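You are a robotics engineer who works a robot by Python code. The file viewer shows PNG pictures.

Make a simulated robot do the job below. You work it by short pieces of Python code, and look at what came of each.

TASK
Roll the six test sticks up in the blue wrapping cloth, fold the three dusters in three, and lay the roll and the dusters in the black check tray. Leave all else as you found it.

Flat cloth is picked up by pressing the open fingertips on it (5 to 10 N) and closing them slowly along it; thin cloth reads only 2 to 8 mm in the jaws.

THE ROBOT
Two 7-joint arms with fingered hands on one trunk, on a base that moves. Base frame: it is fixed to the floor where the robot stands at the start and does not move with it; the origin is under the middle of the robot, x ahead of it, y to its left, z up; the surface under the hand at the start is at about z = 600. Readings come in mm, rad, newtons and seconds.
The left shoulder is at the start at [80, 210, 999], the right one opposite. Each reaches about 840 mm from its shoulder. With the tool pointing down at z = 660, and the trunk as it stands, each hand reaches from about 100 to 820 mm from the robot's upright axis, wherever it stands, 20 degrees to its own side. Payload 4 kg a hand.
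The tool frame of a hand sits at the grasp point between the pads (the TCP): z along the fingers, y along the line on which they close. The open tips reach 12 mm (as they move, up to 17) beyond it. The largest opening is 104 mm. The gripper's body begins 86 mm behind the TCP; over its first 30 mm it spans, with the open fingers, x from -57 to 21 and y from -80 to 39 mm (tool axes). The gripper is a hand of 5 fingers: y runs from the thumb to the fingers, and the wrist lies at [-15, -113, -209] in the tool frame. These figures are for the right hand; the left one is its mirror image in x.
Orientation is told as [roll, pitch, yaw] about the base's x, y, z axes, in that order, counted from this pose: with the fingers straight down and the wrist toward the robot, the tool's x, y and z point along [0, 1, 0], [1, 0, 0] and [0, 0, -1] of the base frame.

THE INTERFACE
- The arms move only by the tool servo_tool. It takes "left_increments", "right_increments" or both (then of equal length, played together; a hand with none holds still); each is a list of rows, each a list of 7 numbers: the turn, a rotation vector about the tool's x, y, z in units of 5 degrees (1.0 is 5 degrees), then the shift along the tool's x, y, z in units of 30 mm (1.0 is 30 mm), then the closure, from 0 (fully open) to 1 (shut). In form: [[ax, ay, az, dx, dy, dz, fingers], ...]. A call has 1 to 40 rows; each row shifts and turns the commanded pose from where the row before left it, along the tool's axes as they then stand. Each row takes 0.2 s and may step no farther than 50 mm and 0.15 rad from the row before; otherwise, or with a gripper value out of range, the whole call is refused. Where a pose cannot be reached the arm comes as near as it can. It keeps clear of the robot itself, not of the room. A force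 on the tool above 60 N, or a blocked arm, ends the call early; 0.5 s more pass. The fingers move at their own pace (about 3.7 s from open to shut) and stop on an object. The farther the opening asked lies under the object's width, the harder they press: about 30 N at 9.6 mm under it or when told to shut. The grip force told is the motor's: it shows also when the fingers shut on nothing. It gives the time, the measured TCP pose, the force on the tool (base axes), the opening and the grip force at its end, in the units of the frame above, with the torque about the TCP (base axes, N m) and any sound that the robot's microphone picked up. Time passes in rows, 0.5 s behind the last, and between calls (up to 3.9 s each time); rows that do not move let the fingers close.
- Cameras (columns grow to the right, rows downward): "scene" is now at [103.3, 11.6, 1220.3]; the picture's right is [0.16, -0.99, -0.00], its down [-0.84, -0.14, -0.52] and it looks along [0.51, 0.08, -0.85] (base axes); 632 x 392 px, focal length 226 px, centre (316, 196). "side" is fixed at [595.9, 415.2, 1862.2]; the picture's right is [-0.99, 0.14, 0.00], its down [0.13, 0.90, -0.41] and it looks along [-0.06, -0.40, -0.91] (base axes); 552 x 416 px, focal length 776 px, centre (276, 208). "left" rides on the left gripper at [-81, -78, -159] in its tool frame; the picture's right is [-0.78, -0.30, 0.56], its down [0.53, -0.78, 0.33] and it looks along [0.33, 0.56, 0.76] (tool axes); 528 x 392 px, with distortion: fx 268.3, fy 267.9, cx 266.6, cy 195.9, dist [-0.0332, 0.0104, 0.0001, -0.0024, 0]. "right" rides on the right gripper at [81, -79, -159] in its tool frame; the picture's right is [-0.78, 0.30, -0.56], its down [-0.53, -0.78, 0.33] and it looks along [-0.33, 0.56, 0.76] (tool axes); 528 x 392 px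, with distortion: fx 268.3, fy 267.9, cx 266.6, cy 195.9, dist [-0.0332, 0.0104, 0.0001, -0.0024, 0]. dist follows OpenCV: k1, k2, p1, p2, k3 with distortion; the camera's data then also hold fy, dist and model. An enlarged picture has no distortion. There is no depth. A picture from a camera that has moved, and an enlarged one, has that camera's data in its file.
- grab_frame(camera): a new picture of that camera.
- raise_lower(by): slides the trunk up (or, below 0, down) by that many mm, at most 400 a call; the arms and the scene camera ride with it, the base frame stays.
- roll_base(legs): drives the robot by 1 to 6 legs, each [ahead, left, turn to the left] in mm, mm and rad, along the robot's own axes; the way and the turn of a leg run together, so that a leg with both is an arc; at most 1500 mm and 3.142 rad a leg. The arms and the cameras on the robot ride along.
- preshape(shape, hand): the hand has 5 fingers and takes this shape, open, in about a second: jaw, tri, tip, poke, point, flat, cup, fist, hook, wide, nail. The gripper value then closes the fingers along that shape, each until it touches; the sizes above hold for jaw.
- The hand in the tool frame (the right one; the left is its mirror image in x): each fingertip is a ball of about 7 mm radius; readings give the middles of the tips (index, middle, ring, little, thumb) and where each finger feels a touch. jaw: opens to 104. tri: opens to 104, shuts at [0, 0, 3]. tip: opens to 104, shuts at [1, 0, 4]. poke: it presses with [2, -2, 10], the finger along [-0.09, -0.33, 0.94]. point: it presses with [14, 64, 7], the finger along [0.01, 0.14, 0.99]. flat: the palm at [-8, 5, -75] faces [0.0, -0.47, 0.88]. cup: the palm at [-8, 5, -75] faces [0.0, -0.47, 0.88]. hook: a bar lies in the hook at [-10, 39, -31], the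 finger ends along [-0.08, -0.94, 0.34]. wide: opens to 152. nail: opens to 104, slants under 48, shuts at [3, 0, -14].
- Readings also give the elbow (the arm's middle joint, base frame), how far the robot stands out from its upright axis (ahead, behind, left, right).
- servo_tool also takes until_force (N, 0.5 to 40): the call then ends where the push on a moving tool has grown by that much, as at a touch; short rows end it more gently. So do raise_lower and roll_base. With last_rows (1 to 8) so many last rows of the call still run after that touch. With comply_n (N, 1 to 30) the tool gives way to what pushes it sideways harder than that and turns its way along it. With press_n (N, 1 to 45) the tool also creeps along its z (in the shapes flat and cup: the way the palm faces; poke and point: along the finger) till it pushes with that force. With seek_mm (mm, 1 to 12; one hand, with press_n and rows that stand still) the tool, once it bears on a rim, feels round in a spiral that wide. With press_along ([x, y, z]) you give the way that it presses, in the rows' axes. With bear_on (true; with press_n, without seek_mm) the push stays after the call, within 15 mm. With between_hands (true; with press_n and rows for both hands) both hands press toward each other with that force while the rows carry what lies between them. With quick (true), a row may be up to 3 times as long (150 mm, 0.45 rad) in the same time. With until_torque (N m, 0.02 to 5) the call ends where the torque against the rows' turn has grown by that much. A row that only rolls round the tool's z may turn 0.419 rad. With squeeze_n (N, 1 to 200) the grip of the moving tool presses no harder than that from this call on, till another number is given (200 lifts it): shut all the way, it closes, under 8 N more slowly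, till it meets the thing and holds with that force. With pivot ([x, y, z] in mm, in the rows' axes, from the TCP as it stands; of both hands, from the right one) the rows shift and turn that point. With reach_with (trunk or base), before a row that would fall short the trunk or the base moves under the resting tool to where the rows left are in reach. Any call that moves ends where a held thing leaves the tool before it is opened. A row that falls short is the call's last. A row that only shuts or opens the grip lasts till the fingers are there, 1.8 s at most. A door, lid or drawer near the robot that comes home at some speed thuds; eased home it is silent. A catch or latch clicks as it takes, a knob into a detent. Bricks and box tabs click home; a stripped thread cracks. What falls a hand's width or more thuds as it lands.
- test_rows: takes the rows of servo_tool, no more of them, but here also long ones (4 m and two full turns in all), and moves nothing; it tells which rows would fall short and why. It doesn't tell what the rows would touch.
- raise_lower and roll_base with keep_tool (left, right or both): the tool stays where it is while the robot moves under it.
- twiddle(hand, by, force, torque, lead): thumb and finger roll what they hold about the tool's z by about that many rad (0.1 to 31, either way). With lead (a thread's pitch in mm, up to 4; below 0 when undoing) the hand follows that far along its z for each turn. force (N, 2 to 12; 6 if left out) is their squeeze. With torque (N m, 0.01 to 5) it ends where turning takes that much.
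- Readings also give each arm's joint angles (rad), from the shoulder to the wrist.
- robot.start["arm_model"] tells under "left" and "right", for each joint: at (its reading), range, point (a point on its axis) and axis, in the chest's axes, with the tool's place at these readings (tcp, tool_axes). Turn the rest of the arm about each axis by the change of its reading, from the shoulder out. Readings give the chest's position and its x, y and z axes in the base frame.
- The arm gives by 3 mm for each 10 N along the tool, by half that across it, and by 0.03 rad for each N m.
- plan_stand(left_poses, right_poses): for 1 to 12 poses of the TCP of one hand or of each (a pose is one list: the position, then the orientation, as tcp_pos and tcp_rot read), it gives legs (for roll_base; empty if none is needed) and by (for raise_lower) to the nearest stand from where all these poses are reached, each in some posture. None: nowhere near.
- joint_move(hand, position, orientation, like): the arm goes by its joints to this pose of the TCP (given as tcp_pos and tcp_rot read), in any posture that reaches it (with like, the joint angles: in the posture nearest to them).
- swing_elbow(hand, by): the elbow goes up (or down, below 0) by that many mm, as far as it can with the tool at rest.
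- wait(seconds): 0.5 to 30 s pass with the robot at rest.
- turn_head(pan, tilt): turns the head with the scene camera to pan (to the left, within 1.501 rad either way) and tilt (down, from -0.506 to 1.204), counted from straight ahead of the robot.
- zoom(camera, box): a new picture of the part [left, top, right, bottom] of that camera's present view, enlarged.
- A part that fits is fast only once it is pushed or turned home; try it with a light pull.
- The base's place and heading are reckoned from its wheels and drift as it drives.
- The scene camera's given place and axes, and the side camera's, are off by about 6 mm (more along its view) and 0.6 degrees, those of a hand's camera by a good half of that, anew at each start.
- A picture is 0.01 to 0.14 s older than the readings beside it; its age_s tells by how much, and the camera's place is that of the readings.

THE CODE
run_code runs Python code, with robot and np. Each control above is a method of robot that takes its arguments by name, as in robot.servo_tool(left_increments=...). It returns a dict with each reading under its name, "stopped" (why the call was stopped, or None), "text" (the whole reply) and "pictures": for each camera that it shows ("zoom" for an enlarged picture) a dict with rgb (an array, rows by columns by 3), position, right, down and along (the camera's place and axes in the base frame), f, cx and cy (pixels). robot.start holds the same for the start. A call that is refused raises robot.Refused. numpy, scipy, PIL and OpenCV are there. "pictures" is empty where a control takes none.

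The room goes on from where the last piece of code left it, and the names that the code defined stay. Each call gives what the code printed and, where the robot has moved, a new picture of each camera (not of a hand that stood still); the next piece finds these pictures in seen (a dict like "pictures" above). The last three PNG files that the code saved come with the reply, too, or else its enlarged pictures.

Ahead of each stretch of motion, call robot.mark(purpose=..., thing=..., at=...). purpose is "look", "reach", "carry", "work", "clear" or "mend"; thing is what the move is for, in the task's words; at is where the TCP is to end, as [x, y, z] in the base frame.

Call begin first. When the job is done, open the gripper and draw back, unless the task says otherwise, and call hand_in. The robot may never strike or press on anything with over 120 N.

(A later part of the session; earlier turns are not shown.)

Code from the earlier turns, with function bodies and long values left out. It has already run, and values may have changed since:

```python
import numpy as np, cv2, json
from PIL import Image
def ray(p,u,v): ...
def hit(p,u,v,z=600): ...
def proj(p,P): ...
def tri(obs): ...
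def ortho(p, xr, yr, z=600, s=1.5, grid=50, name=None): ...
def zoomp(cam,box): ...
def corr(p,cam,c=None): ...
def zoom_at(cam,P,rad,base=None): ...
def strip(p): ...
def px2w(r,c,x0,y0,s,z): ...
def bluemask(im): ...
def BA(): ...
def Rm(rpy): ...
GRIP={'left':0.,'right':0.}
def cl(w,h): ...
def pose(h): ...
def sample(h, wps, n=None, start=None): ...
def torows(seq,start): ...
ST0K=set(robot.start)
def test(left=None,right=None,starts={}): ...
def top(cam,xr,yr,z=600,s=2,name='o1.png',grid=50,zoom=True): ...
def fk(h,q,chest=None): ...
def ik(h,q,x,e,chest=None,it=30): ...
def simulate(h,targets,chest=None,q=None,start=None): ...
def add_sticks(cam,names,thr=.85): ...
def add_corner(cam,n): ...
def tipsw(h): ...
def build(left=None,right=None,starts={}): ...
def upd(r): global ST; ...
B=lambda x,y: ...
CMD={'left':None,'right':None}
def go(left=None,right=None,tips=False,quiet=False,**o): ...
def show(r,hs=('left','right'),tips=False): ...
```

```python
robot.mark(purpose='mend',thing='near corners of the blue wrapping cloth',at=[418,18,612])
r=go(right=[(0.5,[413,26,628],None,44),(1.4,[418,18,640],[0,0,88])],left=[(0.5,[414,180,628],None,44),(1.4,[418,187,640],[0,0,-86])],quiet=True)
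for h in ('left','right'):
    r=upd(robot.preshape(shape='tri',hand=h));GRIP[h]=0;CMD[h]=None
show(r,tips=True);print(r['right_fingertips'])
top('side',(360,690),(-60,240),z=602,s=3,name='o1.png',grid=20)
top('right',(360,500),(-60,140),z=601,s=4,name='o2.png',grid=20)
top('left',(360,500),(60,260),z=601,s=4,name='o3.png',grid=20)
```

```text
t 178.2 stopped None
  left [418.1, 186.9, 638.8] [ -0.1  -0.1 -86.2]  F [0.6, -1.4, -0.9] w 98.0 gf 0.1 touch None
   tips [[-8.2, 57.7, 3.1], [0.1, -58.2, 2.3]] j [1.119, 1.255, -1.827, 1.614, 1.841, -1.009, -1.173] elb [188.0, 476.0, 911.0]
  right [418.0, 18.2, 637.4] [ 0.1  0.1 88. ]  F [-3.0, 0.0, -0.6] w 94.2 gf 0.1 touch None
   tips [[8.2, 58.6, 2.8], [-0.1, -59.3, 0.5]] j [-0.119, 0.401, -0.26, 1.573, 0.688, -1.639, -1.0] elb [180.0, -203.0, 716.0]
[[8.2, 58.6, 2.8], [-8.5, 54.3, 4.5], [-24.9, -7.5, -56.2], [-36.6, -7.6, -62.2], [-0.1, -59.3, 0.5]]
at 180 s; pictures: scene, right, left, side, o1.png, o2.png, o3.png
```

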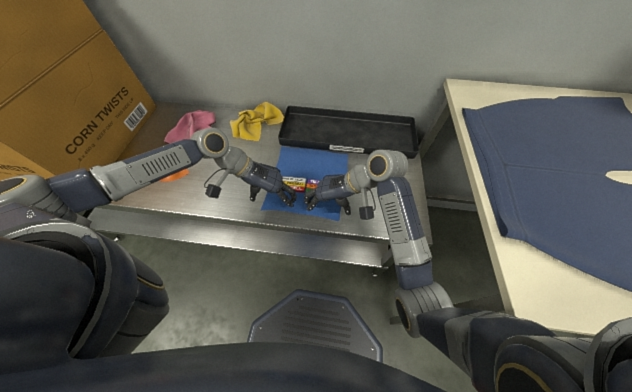

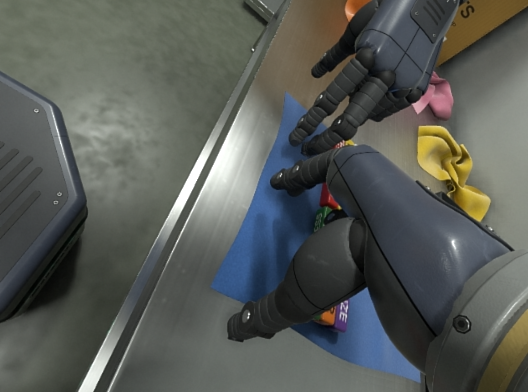

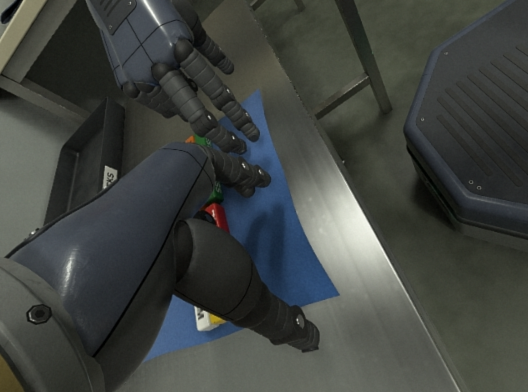

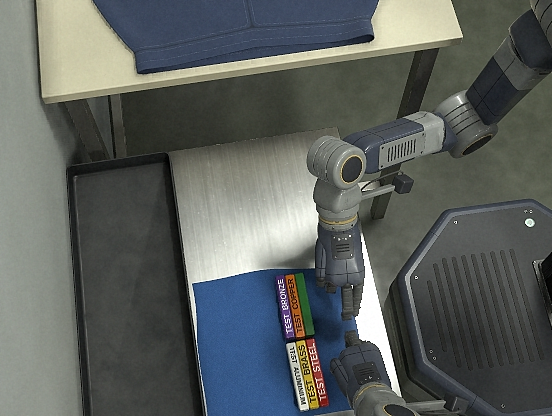

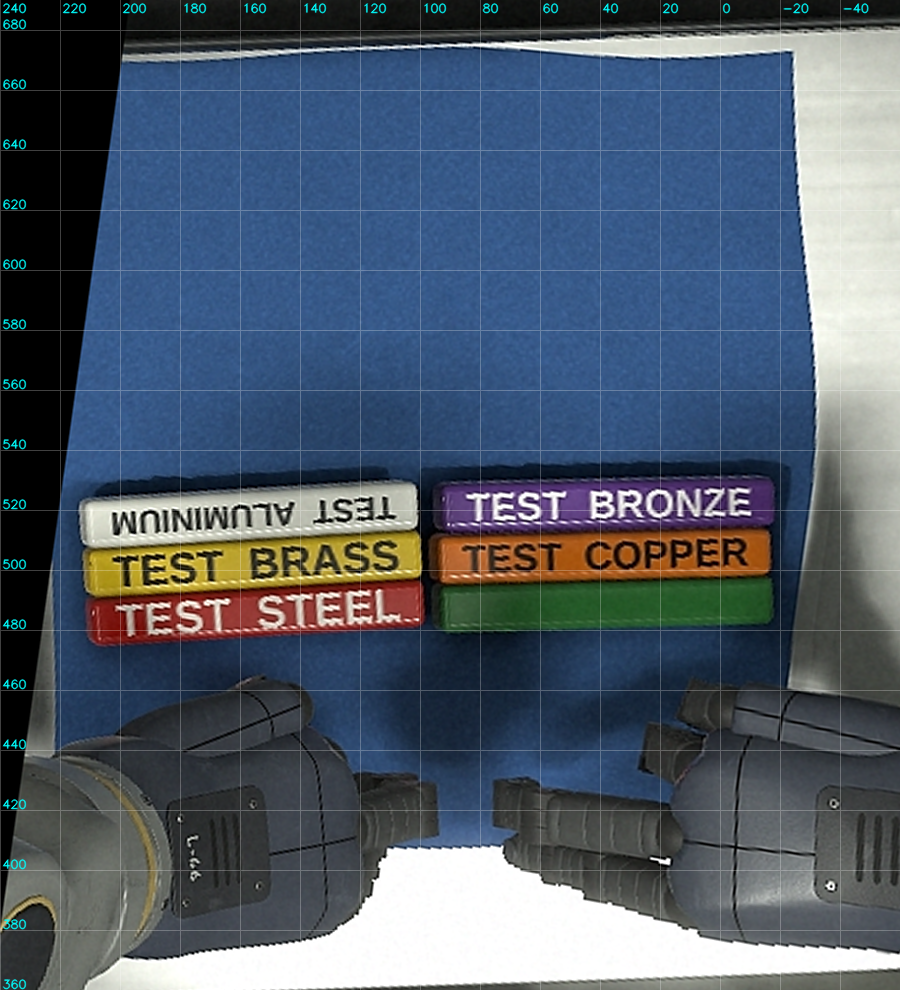

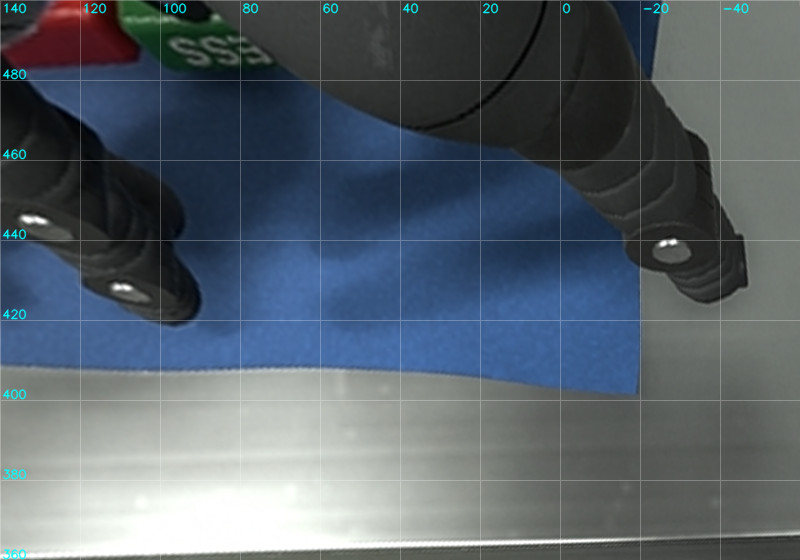

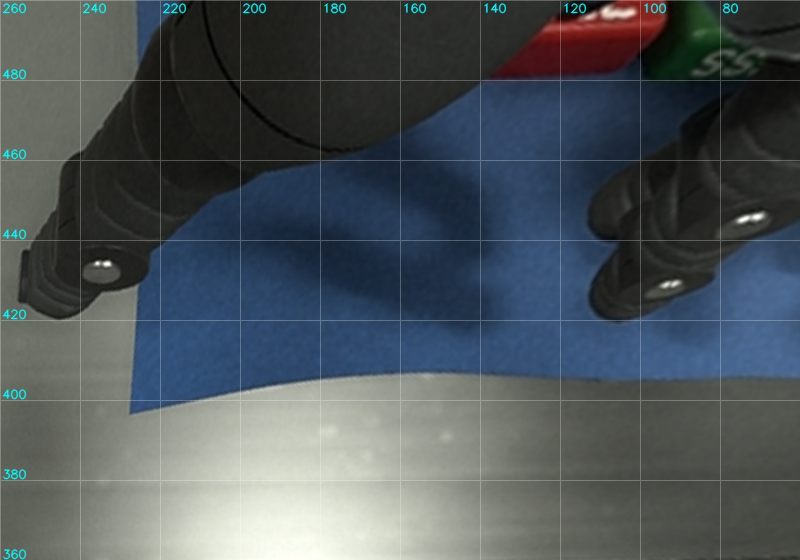

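```python
r=go(right=[(1.2,[422,25,622],[0,0,88],48),(2.0,[422,25,610.5])],left=[(1.2,[421.5,181,622],[0,0,-86],48),(2.0,[421.5,181,610.5])],tips=True)
def closing(h,p0,dp,w0,w1,n):
    return [((k+1)*.2,np.array(p0)+np.array(dp)*(k+1)/n,None,w0+(w1-w0)*(k+1)/n) for k in range(n)]
robot.mark(purpose='work',thing='pinch the near corners of the blue wrapping cloth',at=[422,45,611])
r=go(right=closing('right',[422,25,610.5],[0.3,11,0],48,22,7),left=closing('left',[421.5,181,610.5],[.7,-11,0],48,22,7),squeeze_n=12,tips=True)
Image.fromarray(zoomp('right',[190,170,350,330])['rgb']).save('o1.png');Image.fromarray(zoomp('left',[200,170,360,330])['rgb']).save('o2.png')
```

```text
t 184.2 stopped None
  left [421.4, 180.2, 612.5] [  0.   -0.2 -86.2] err [-0.1 -0.8  2. ] F [1.3, 0.2, 3.2] w 47.8 gf 0.2 touch None
   tips [[-9.7, 31.2, 4.7], [-0.2, -32.2, 2.9]] j [1.091, 1.192, -1.852, 1.557, 1.805, -0.977, -1.203] elb [192.0, 468.0, 894.0]
  right [422.1, 25.5, 612.5] [-0.1  0.  88.1] err [0.1 0.5 2. ] F [-1.4, 0.3, 4.0] w 47.5 gf 0.0 touch None
   tips [[9.2, 30.7, 3.7], [-0.5, -31.3, 3.1]] j [-0.129, 0.386, -0.267, 1.499, 0.679, -1.559, -1.042] elb [175.0, -203.0, 714.0]
t 186.0 stopped None
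  left [422.3, 168.5, 611.6] [ -0.1  -0.3 -86.2] err [ 0.1 -1.5  1.1] F [1.4, -1.1, 4.3] w 18.6 gf 2.5 touch None
   tips [[-7.9, 14.8, 3.0], [-0.9, -8.9, 1.5]] j [1.061, 1.201, -1.862, 1.562, 1.808, -0.951, -1.173] elb [201.0, 465.0, 895.0]
  right [422.0, 36.5, 611.3] [ 0.1 -0.2 88. ] err [-0.3  0.5  0.8] F [-1.1, -1.0, 1.8] w 19.2 gf 3.3 touch None
   tips [[8.3, 13.0, 4.1], [1.0, -7.9, 0.5]] j [-0.152, 0.398, -0.276, 1.484, 0.679, -1.538, -1.019] elb [178.0, -200.0, 714.0]
at 186 s; pictures: scene, right, left, side, o1.png, o2.png
```

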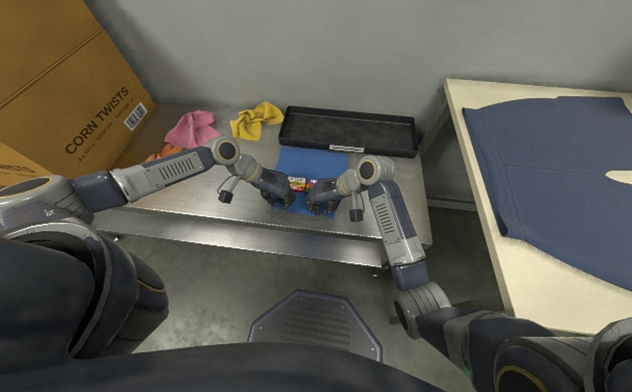

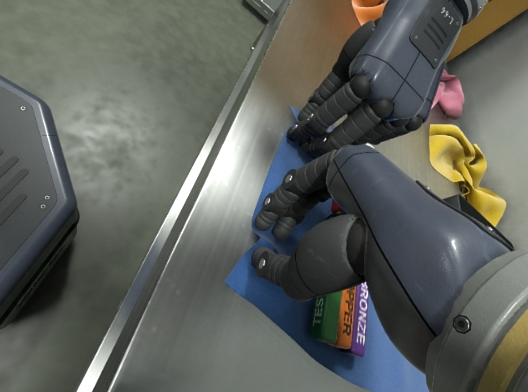

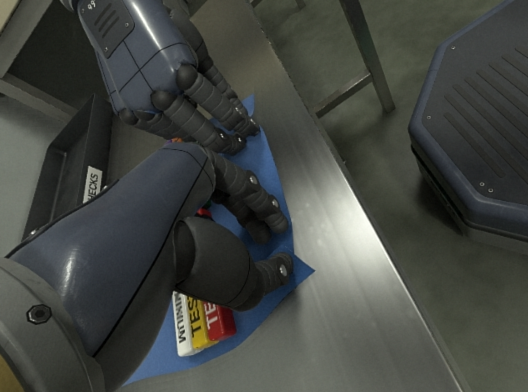

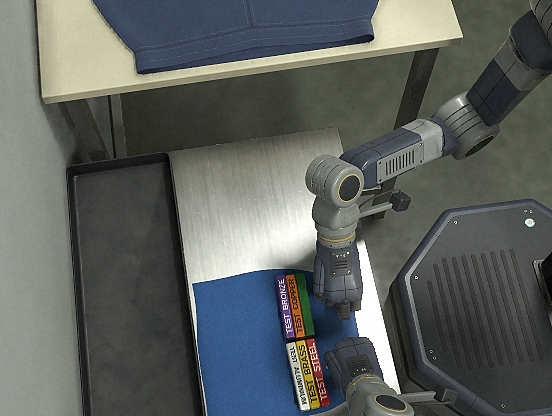

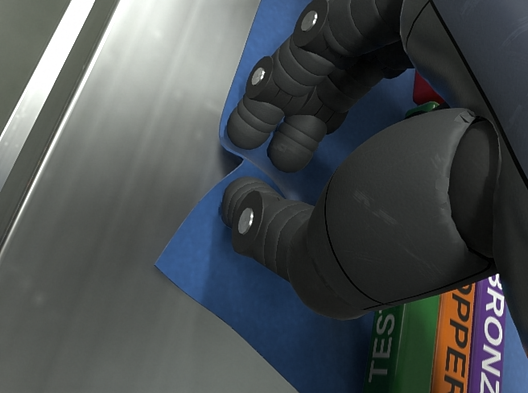

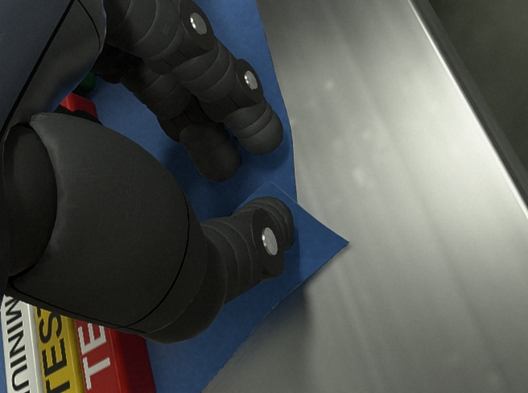

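```python
r=go(right=[(0.2,None,None,0)],left=[(0.2,None,None,0)],squeeze_n=12,tips=True)
r=go(right=[(0.8,[420,35,632],[0,0,88])],left=[(0.8,[420,170,632],[0,0,-86])],tips=True)
Image.fromarray(zoomp('right',[170,150,370,350])['rgb']).save('o1.png');Image.fromarray(zoomp('left',[170,150,370,350])['rgb']).save('o2.png')
Image.fromarray(zoomp('scene',[250,135,365,235])['rgb']).resize((948,588),Image.LANCZOS).save('o3.png')
```

```text
t 187.4 stopped None
  left [422.2, 168.9, 611.2] [ -0.1  -0.2 -86.2] err [ 0.  -1.1  0.7] F [0.0, -1.2, 1.7] w 8.9 gf 11.6 touch None
   tips [[-8.2, 8.1, 2.7], [-0.3, -1.3, -1.2]] j [1.059, 1.203, -1.864, 1.564, 1.805, -0.949, -1.169] elb [201.0, 465.0, 896.0]
  right [421.8, 36.4, 611.3] [ 0.1 -0.2 88. ] err [-0.5  0.4  0.8] F [-0.8, -0.7, 2.7] w 12.7 gf 11.8 touch None
   tips [[7.8, 10.5, 3.0], [0.6, -2.6, 0.6]] j [-0.152, 0.398, -0.276, 1.485, 0.679, -1.539, -1.019] elb [178.0, -200.0, 714.0]
t 188.7 stopped stopped in row 4 (left hand): the held thing left the tool; the commanded pose is now the measured one stopped in row 4 (left hand): the held thing left the tool; the commanded pose is now the measured one
  left [420.6, 170.2, 631.3] [ -0.1  -0.1 -86.2]  F [-0.2, -0.4, 0.0] w 0.5 gf 0.1 touch None
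   tips [[-9.5, 9.4, 3.9], [-0.1, -7.0, 2.8]] j [1.075, 1.237, -1.834, 1.609, 1.812, -0.977, -1.133] elb [199.0, 470.0, 905.0]
  right [420.3, 35.2, 631.2] [ 0.1 -0.1 88. ]  F [-0.5, 0.5, -2.4] w 7.8 gf 11.6 touch None
   tips [[9.4, 9.0, 3.5], [1.5, -3.4, 1.7]] j [-0.152, 0.417, -0.272, 1.532, 0.682, -1.592, -0.981] elb [184.0, -200.0, 716.0]
at 189 s; pictures: scene, right, left, side, o1.png, o2.png, o3.png
```

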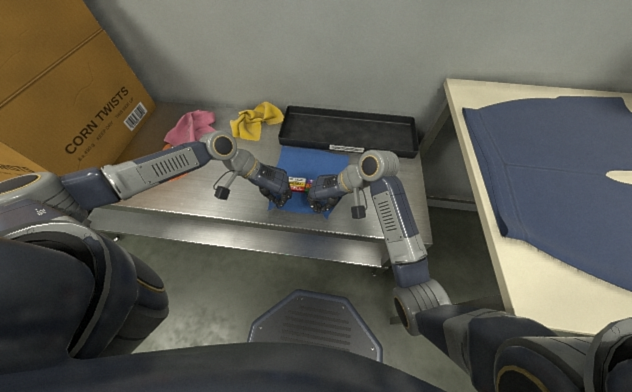

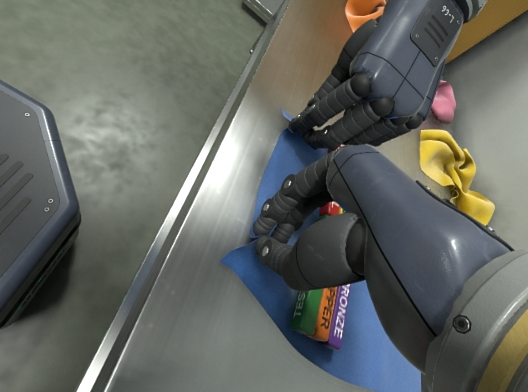

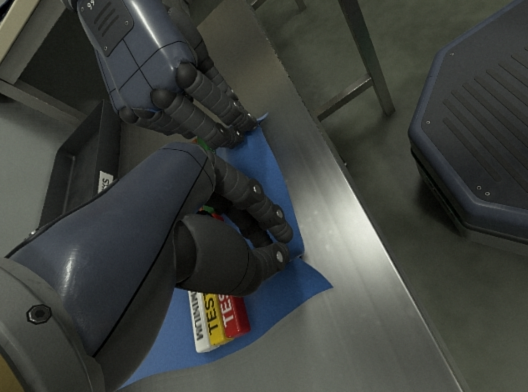

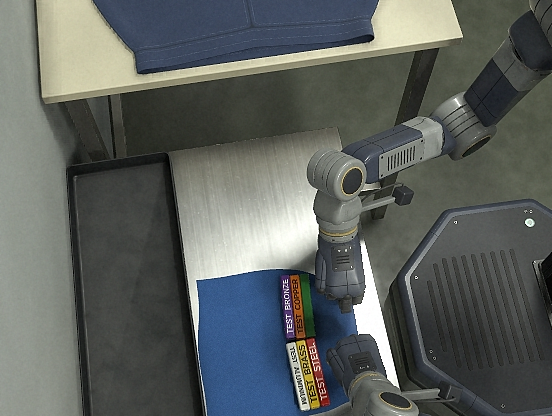

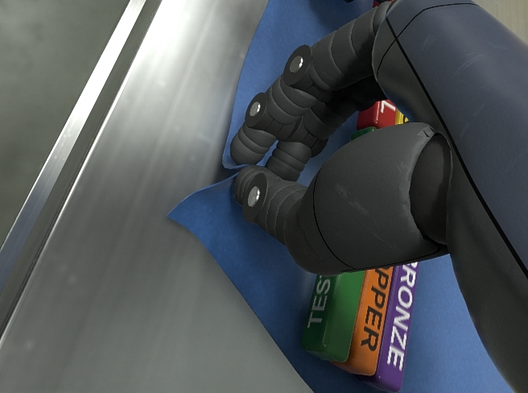

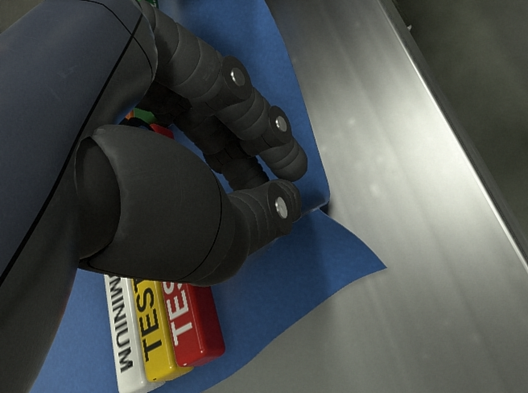

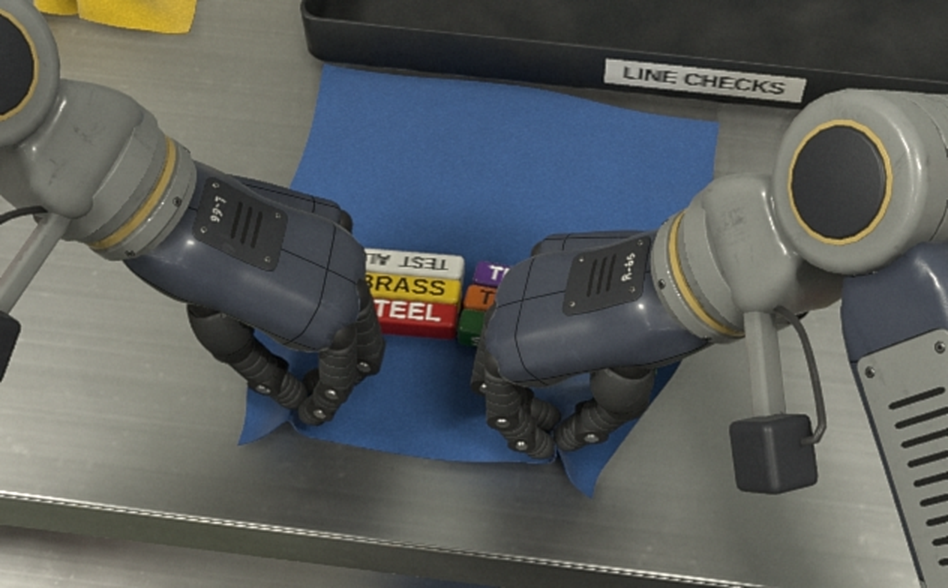

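```python
top('left',(360,540),(60,260),z=601,s=4,name='o1.png',grid=20)
top('scene',(360,690),(-60,260),z=601,s=3,name='o2.png',grid=20)
Image.fromarray(zoomp('right',[255,90,345,180])['rgb']).save('o3.png')
```

```text
at 189 s; pictures: o1.png, o2.png, o3.png
```

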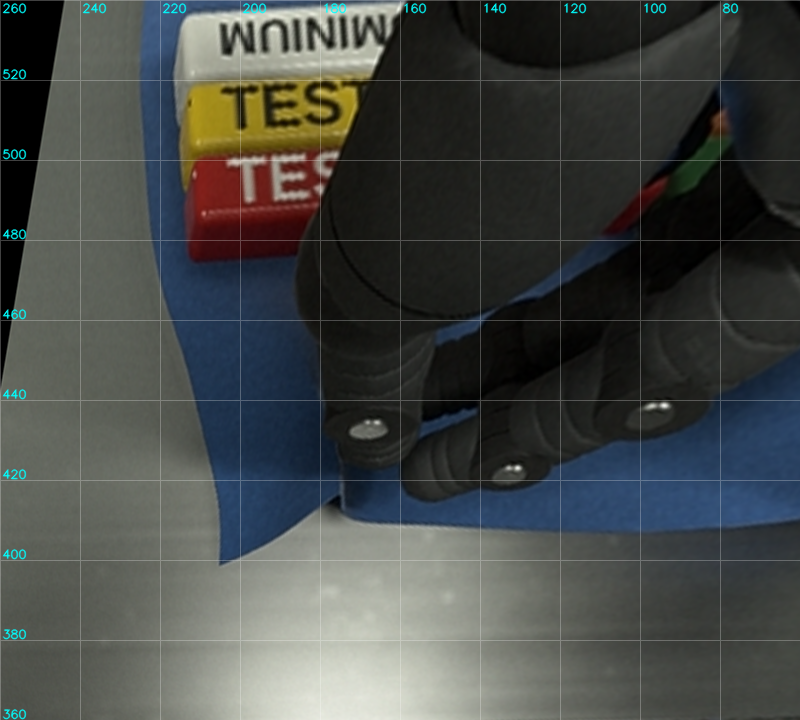

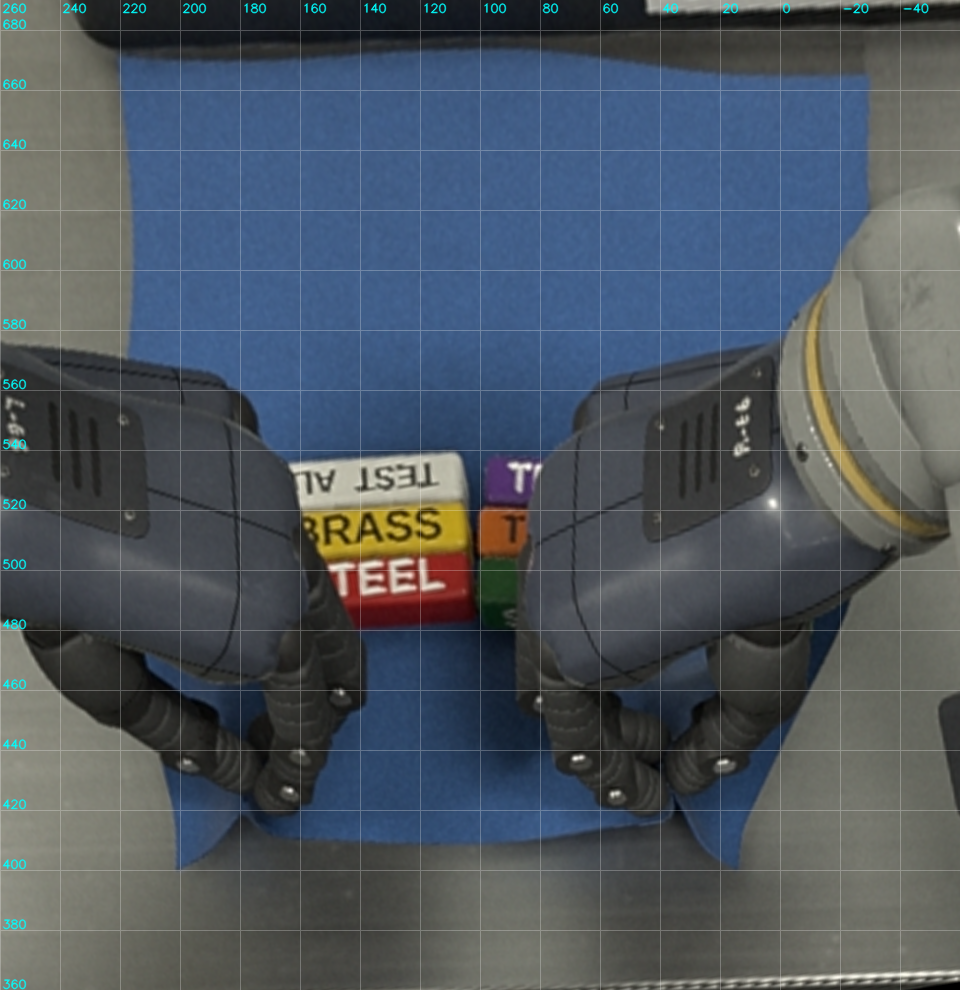

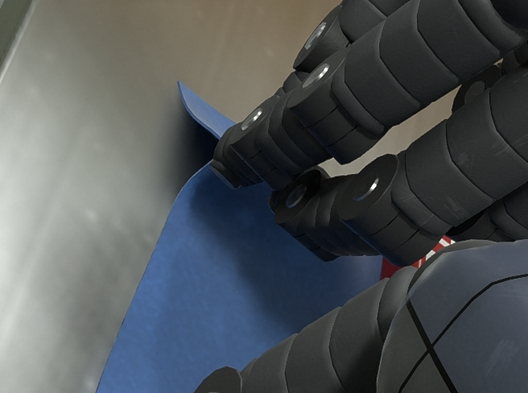

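```python
robot.mark(purpose='mend',thing='near left corner of the blue wrapping cloth',at=[421,160,610])
r=go(left=[(1.2,[421,172,630],[0,0,-86],38),(2.0,[421,172,609])],right=[(1.2,[420,39,622],[0,0,88]),(2.0,None)],tips=True)
r=go(left=closing('left',[421,172,609],[.7,-11,0],38,14,8)+[(1.8,None,None,0)],squeeze_n=14,tips=True)
Image.fromarray(zoomp('left',[200,170,360,330])['rgb']).save('o2.png')
Image.fromarray(zoomp('right',[255,90,345,180])['rgb']).save('o3.png')
```

```text
t 192.9 stopped None
  left [421.0, 171.7, 612.3] [  0.1   0.1 -86.1] err [ 0.  -0.3  3.3] F [-0.2, 0.8, 8.8] w 39.4 gf 0.1 touch None
   tips [[-9.0, 25.8, 2.1], [-0.2, -28.0, 3.6]] j [1.073, 1.194, -1.854, 1.571, 1.787, -0.963, -1.166] elb [197.0, 466.0, 893.0]
  right [420.5, 38.8, 622.8] [ 0.1 -0.1 88. ] err [ 0.5 -0.2  0.8] F [-2.2, -1.9, -1.3] w 4.9 gf 11.7 touch None
   tips [[8.0, 8.6, 3.7], [1.5, -3.4, 1.7]] j [-0.159, 0.412, -0.278, 1.508, 0.679, -1.564, -0.991] elb [182.0, -199.0, 716.0]
t 195.6 stopped None
  left [422.0, 160.3, 611.1] [  0.   -0.2 -86.2] err [ 0.3 -0.7  2.1] F [1.9, -0.4, 4.2] w 9.5 gf 14.0 touch None
   tips [[-7.5, 9.0, 1.9], [0.9, -3.9, 0.3]] j [1.047, 1.183, -1.852, 1.571, 1.773, -0.951, -1.14] elb [203.0, 462.0, 890.0]
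at 196 s; pictures: scene, right, left, side, o2.png, o3.png
```

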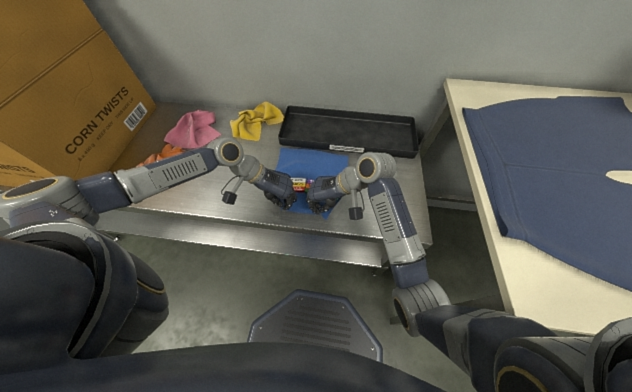

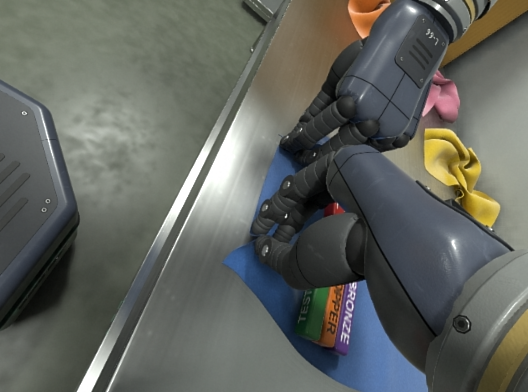

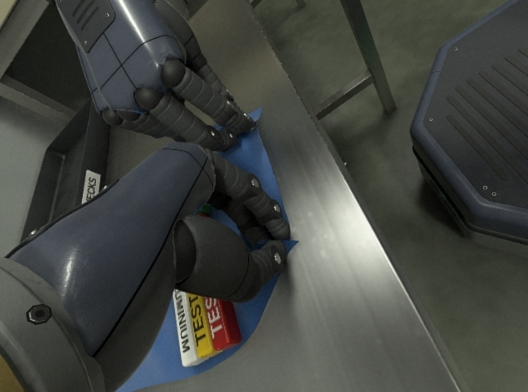

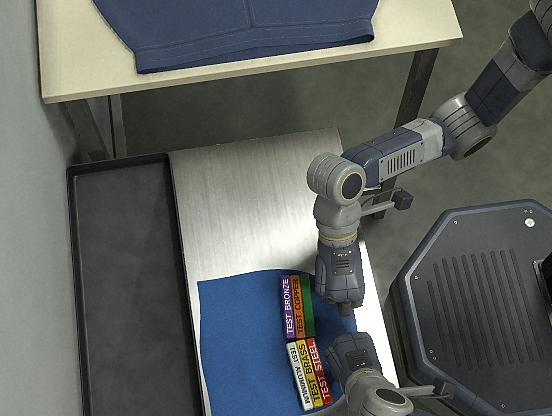

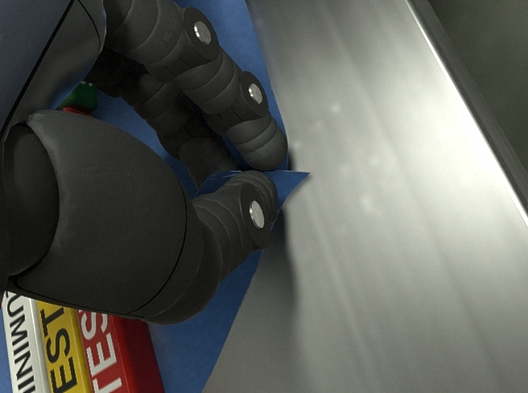

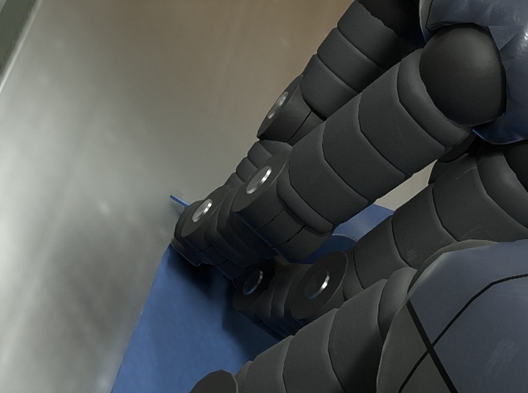

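```python
top('side',(380,690),(-60,240),z=617,s=3,name='o1.png',grid=20)
L=[(0.8,[432,160,641],[-4,0,-86]),(1.6,[466,160,662],[-12,0,-86]),(2.4,[498,160,656],[-20,0,-86]),(3.0,[513,160,640],[-25,0,-86])]
R=[(0.8,[432,40,641],[4,0,88]),(1.6,[466,40,662],[12,0,88]),(2.4,[498,40,656],[20,0,88]),(3.0,[513,40,640],[25,0,88])]
_=test(L,R,CMD)
```

```text
every row is in reach
left fingertips at the last pose, as now bent (base frame): [[505.0, 149.0, 642.0], [522.0, 152.0, 634.0], [562.0, 166.0, 689.0], [575.0, 169.0, 688.0], [513.0, 163.0, 640.0]]
right fingertips at the last pose, as now bent (base frame): [[504.0, 49.0, 641.0], [522.0, 46.0, 635.0], [563.0, 34.0, 691.0], [576.0, 31.0, 689.0], [511.0, 36.0, 641.0]]
at 196 s; pictures: scene, side, o1.png
```

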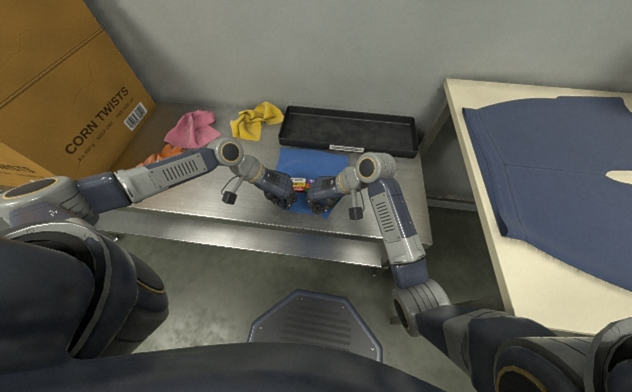

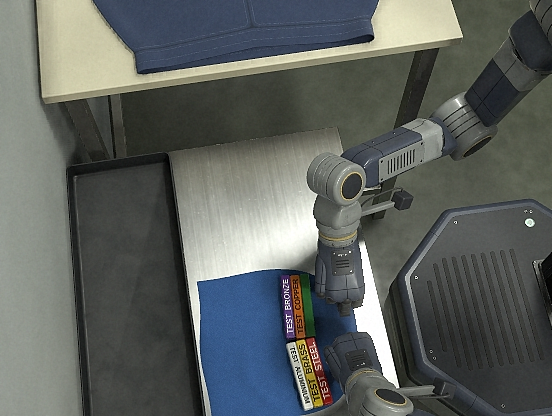

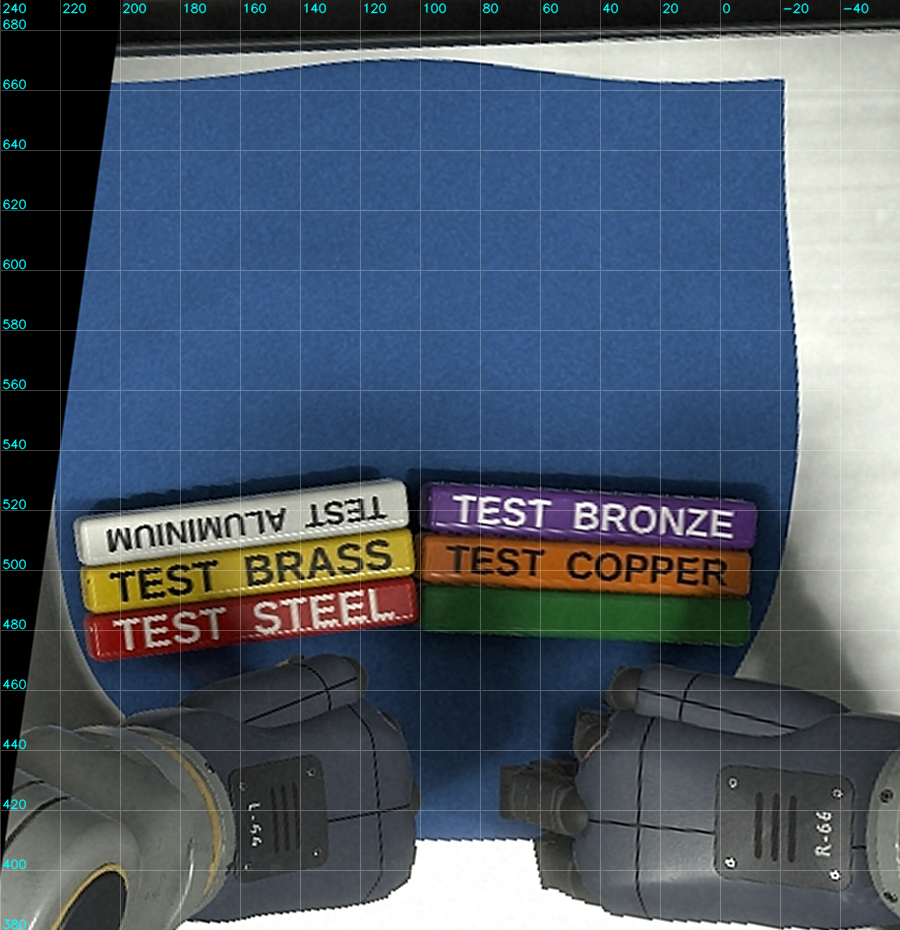

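```python
robot.mark(purpose='work',thing='roll the near edge of the blue wrapping cloth over the sticks',at=[512,40,640])
L=[(0.8,[434,160,638],[-4,0,-86]),(1.6,[466,160,656],[-12,0,-86]),(2.4,[496,160,652],[-20,0,-86]),(3.0,[511,160,640],[-25,0,-86])]
R=[(0.8,[434,40,640],[4,0,88]),(1.6,[467,40,657],[12,0,88]),(2.4,[498,40,653],[20,0,88]),(3.0,[513,40,640],[25,0,88])]
r=go(L,R,tips=True)
top('scene',(400,690),(-60,260),z=617,s=3,name='o1.png',grid=20)
Image.fromarray(zoomp('right',[150,130,390,370])['rgb']).save('o2.png');Image.fromarray(zoomp('left',[150,130,390,370])['rgb']).save('o3.png')
```

```text
t 199.0 stopped None
  left [510.4, 159.4, 640.0] [-24.9   0.2 -86.2] err [-0.6 -0.6  0. ] F [-0.5, -0.1, 1.4] w 4.3 gf 14.2 touch None
   tips [[-8.3, 5.2, 2.4], [-0.8, -1.0, -1.0]] j [0.483, 1.251, -1.62, 0.67, 2.138, -1.517, -1.265] elb [323.0, 360.0, 905.0]
  right [513.6, 39.3, 641.3] [25.1  0.  88.1] err [ 0.6 -0.7  1.3] F [-1.4, -1.7, 1.6] w 4.6 gf 12.1 touch None
   tips [[8.9, 8.8, 3.8], [2.1, -2.8, 1.1]] j [-0.201, 1.021, -0.173, 0.496, 0.895, -1.66, -1.098] elb [321.0, -165.0, 825.0]
at 199 s; pictures: scene, right, left, side, o1.png, o2.png, o3.png
```

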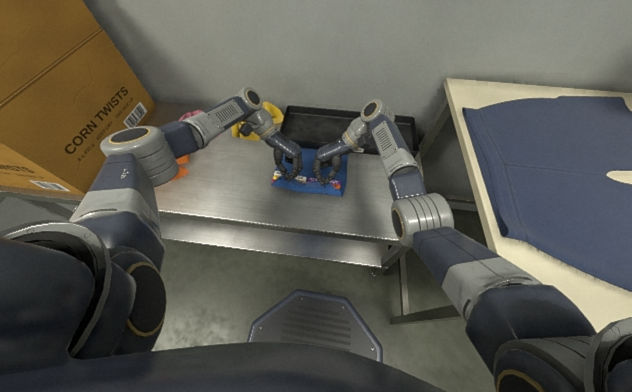

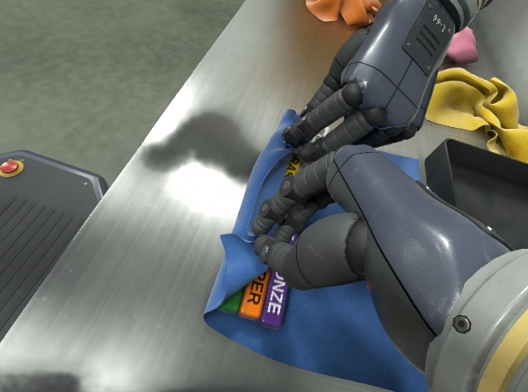

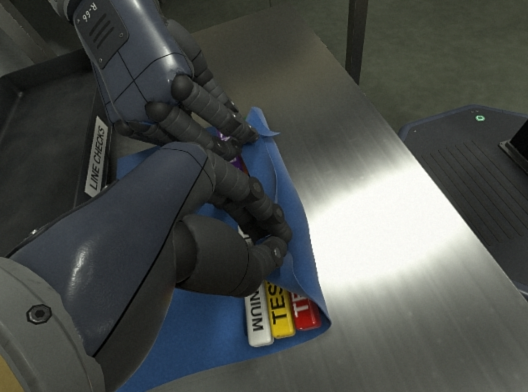

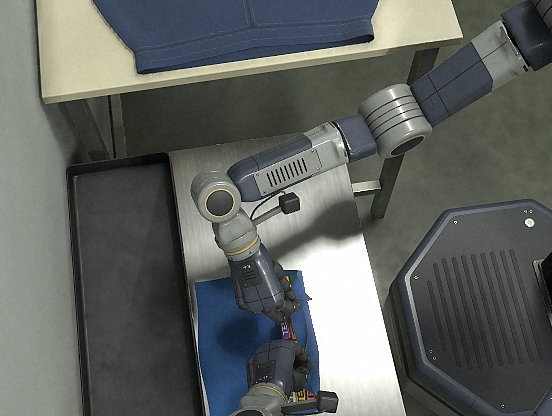

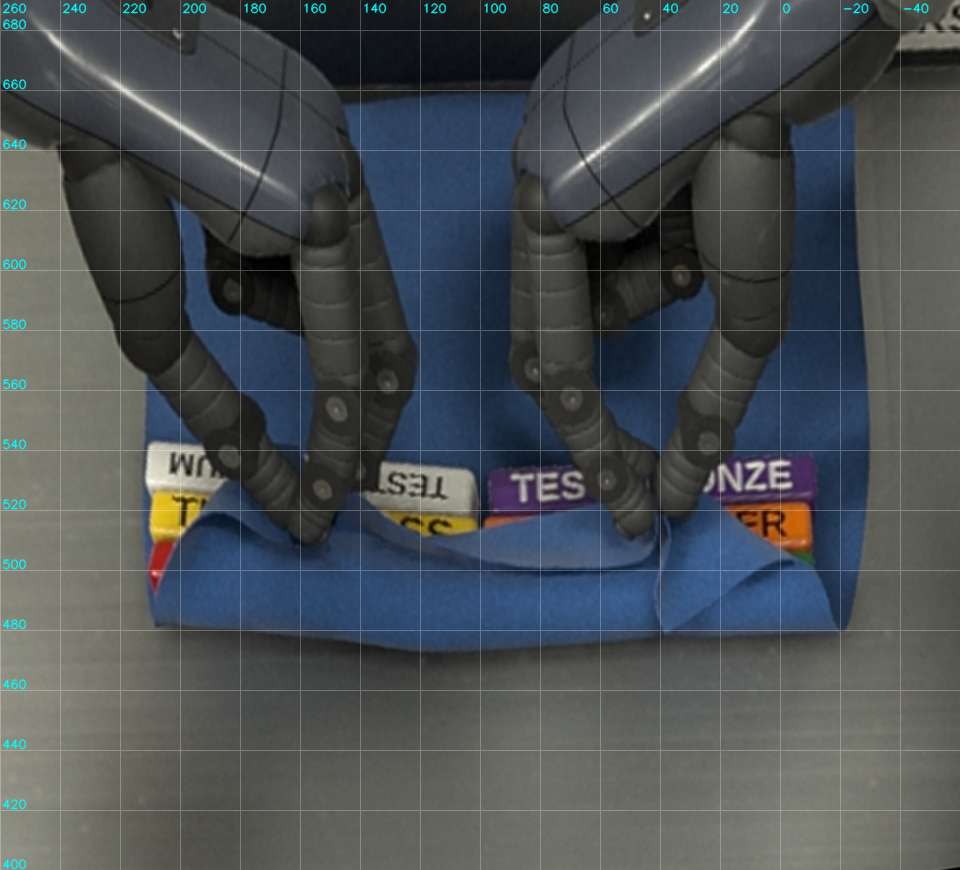

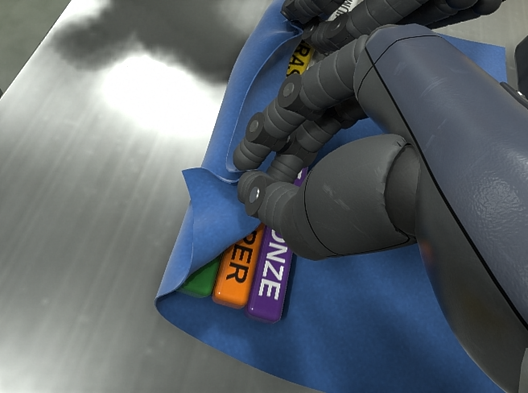

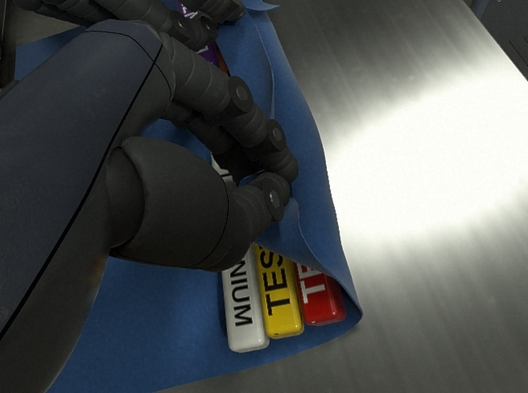

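```python
robot.mark(purpose='clear',thing='near edge of the blue wrapping cloth',at=[513,25,645])
r=go(left=[(1.6,[511,178,641],None,50)],right=[(1.6,[513,22,642],None,50)],tips=True)
top('scene',(400,690),(-60,260),z=617,s=3,name='o1.png',grid=20)
Image.fromarray(zoomp('right',[150,130,390,370])['rgb']).save('o2.png');Image.fromarray(zoomp('left',[150,130,390,370])['rgb']).save('o3.png')
```

```text
t 202.2 stopped None
  left [511.1, 177.3, 640.9] [-24.9   0.2 -86.1] err [ 0.1 -0.7 -0.1] F [0.9, -0.6, -0.3] w 50.0 gf 0.1 touch None
   tips [[-8.6, 32.0, 4.1], [0.1, -32.5, 2.6]] j [0.504, 1.253, -1.611, 0.649, 2.128, -1.546, -1.297] elb [320.0, 366.0, 905.0]
  right [514.1, 21.3, 642.9] [25.   0.1 88.1] err [ 1.1 -0.7  0.9] F [0.5, 1.0, 0.3] w 50.0 gf 0.1 touch None
   tips [[8.2, 32.4, 4.1], [-0.4, -32.9, 3.6]] j [-0.164, 1.0, -0.173, 0.539, 0.888, -1.696, -1.103] elb [319.0, -174.0, 820.0]
at 202 s; pictures: scene, right, left, side, o1.png, o2.png, o3.png
```

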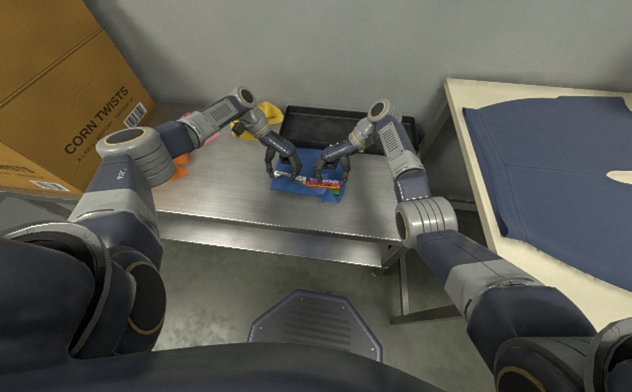

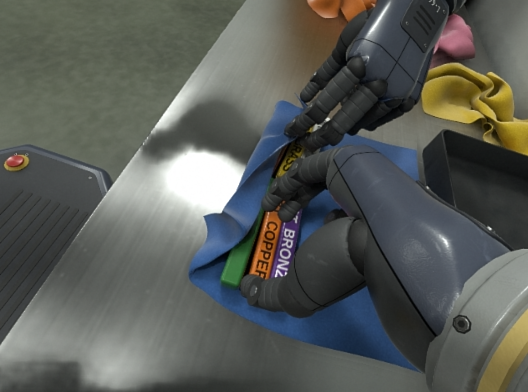

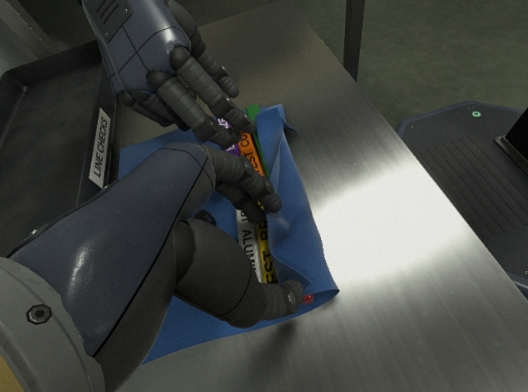

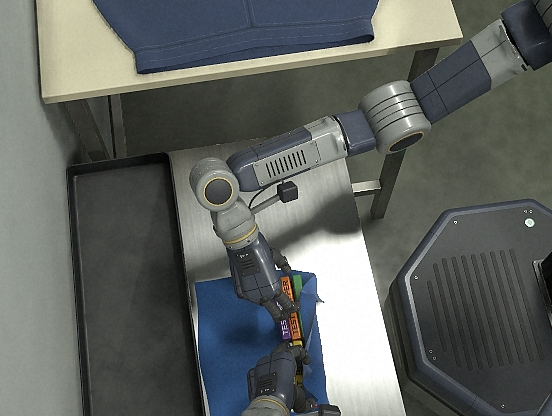

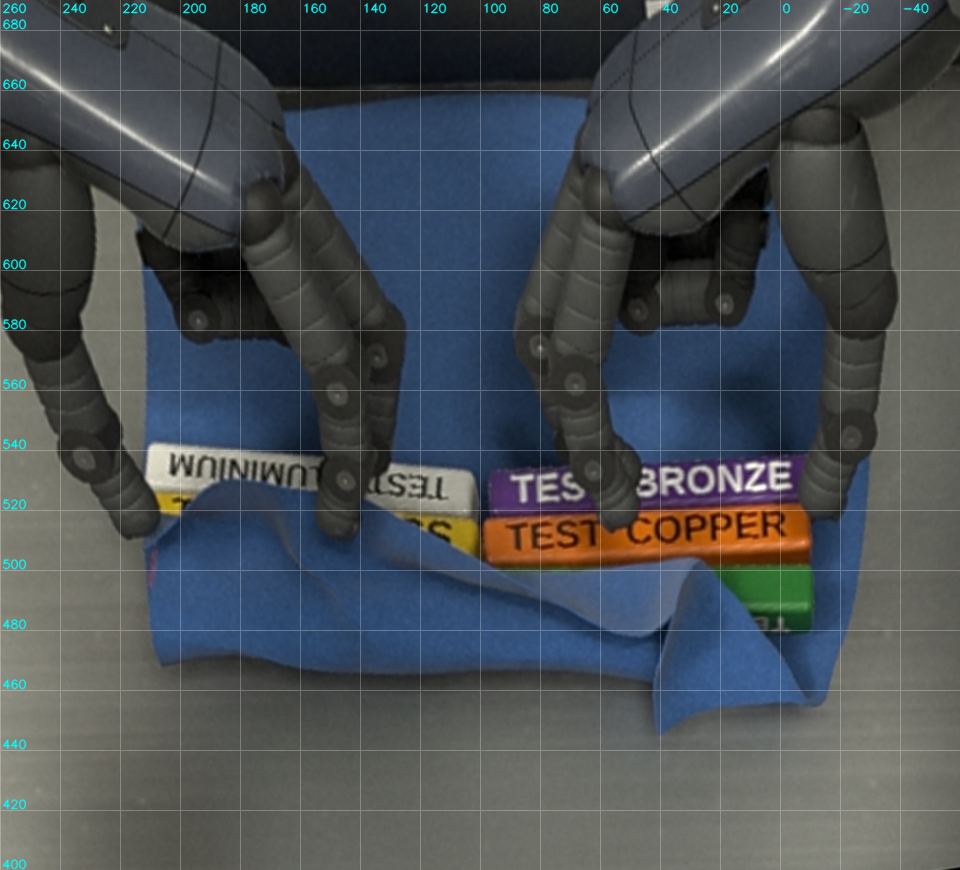

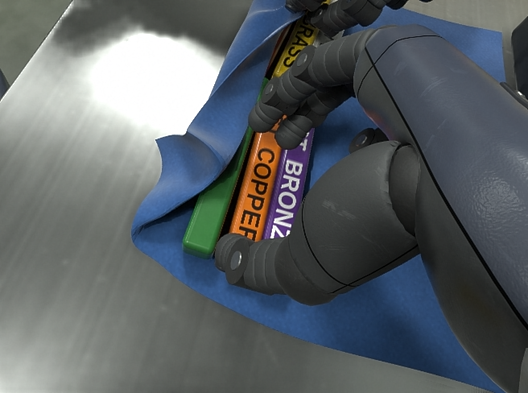

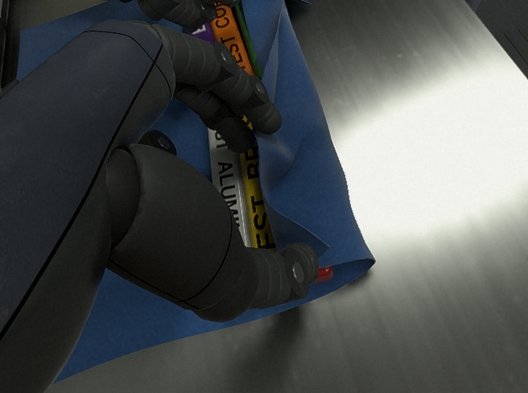

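```python
robot.mark(purpose='work',thing='stroke the near flap of the blue wrapping cloth over the sticks',at=[545,28,636])
def sweep(y,s):
    return [(0.6,[502,y,668]),(1.4,[440,y,660]),(2.0,[426,y,619]),(2.8,[460,y,617]),(3.4,[476,y,636]),(4.6,[528,y,635.5])]
L=sweep(170,-1);R=sweep(28,1)
_=test(L,R,CMD)
r=go(L,R)
top('scene',(400,690),(-60,260),z=617,s=3,name='o1.png',grid=20)
Image.fromarray(zoomp('right',[150,130,390,370])['rgb']).save('o2.png');Image.fromarray(zoomp('left',[150,130,390,370])['rgb']).save('o3.png')
```

```text
every row is in reach
left fingertips at the last pose, as now bent (base frame): [[521.0, 136.0, 636.0], [536.0, 138.0, 629.0], [574.0, 179.0, 676.0], [586.0, 181.0, 677.0], [525.0, 202.0, 633.0]]
right fingertips at the last pose, as now bent (base frame): [[520.0, 60.0, 637.0], [536.0, 59.0, 629.0], [575.0, 19.0, 677.0], [587.0, 17.0, 678.0], [526.0, -6.0, 634.0]]
t 207.8 stopped None
  left [528.1, 168.9, 636.1] [-24.9   0.2 -86.1] err [ 0.1 -1.1  0.6] F [0.8, -0.1, -0.4] w 50.0 gf 0.1 touch None
  right [527.8, 26.8, 635.9] [25.   0.1 88.1] err [-0.2 -1.2  0.4] F [0.0, -0.8, -1.6] w 50.0 gf 0.0 touch None
at 208 s; pictures: scene, right, left, side, o1.png, o2.png, o3.png
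```

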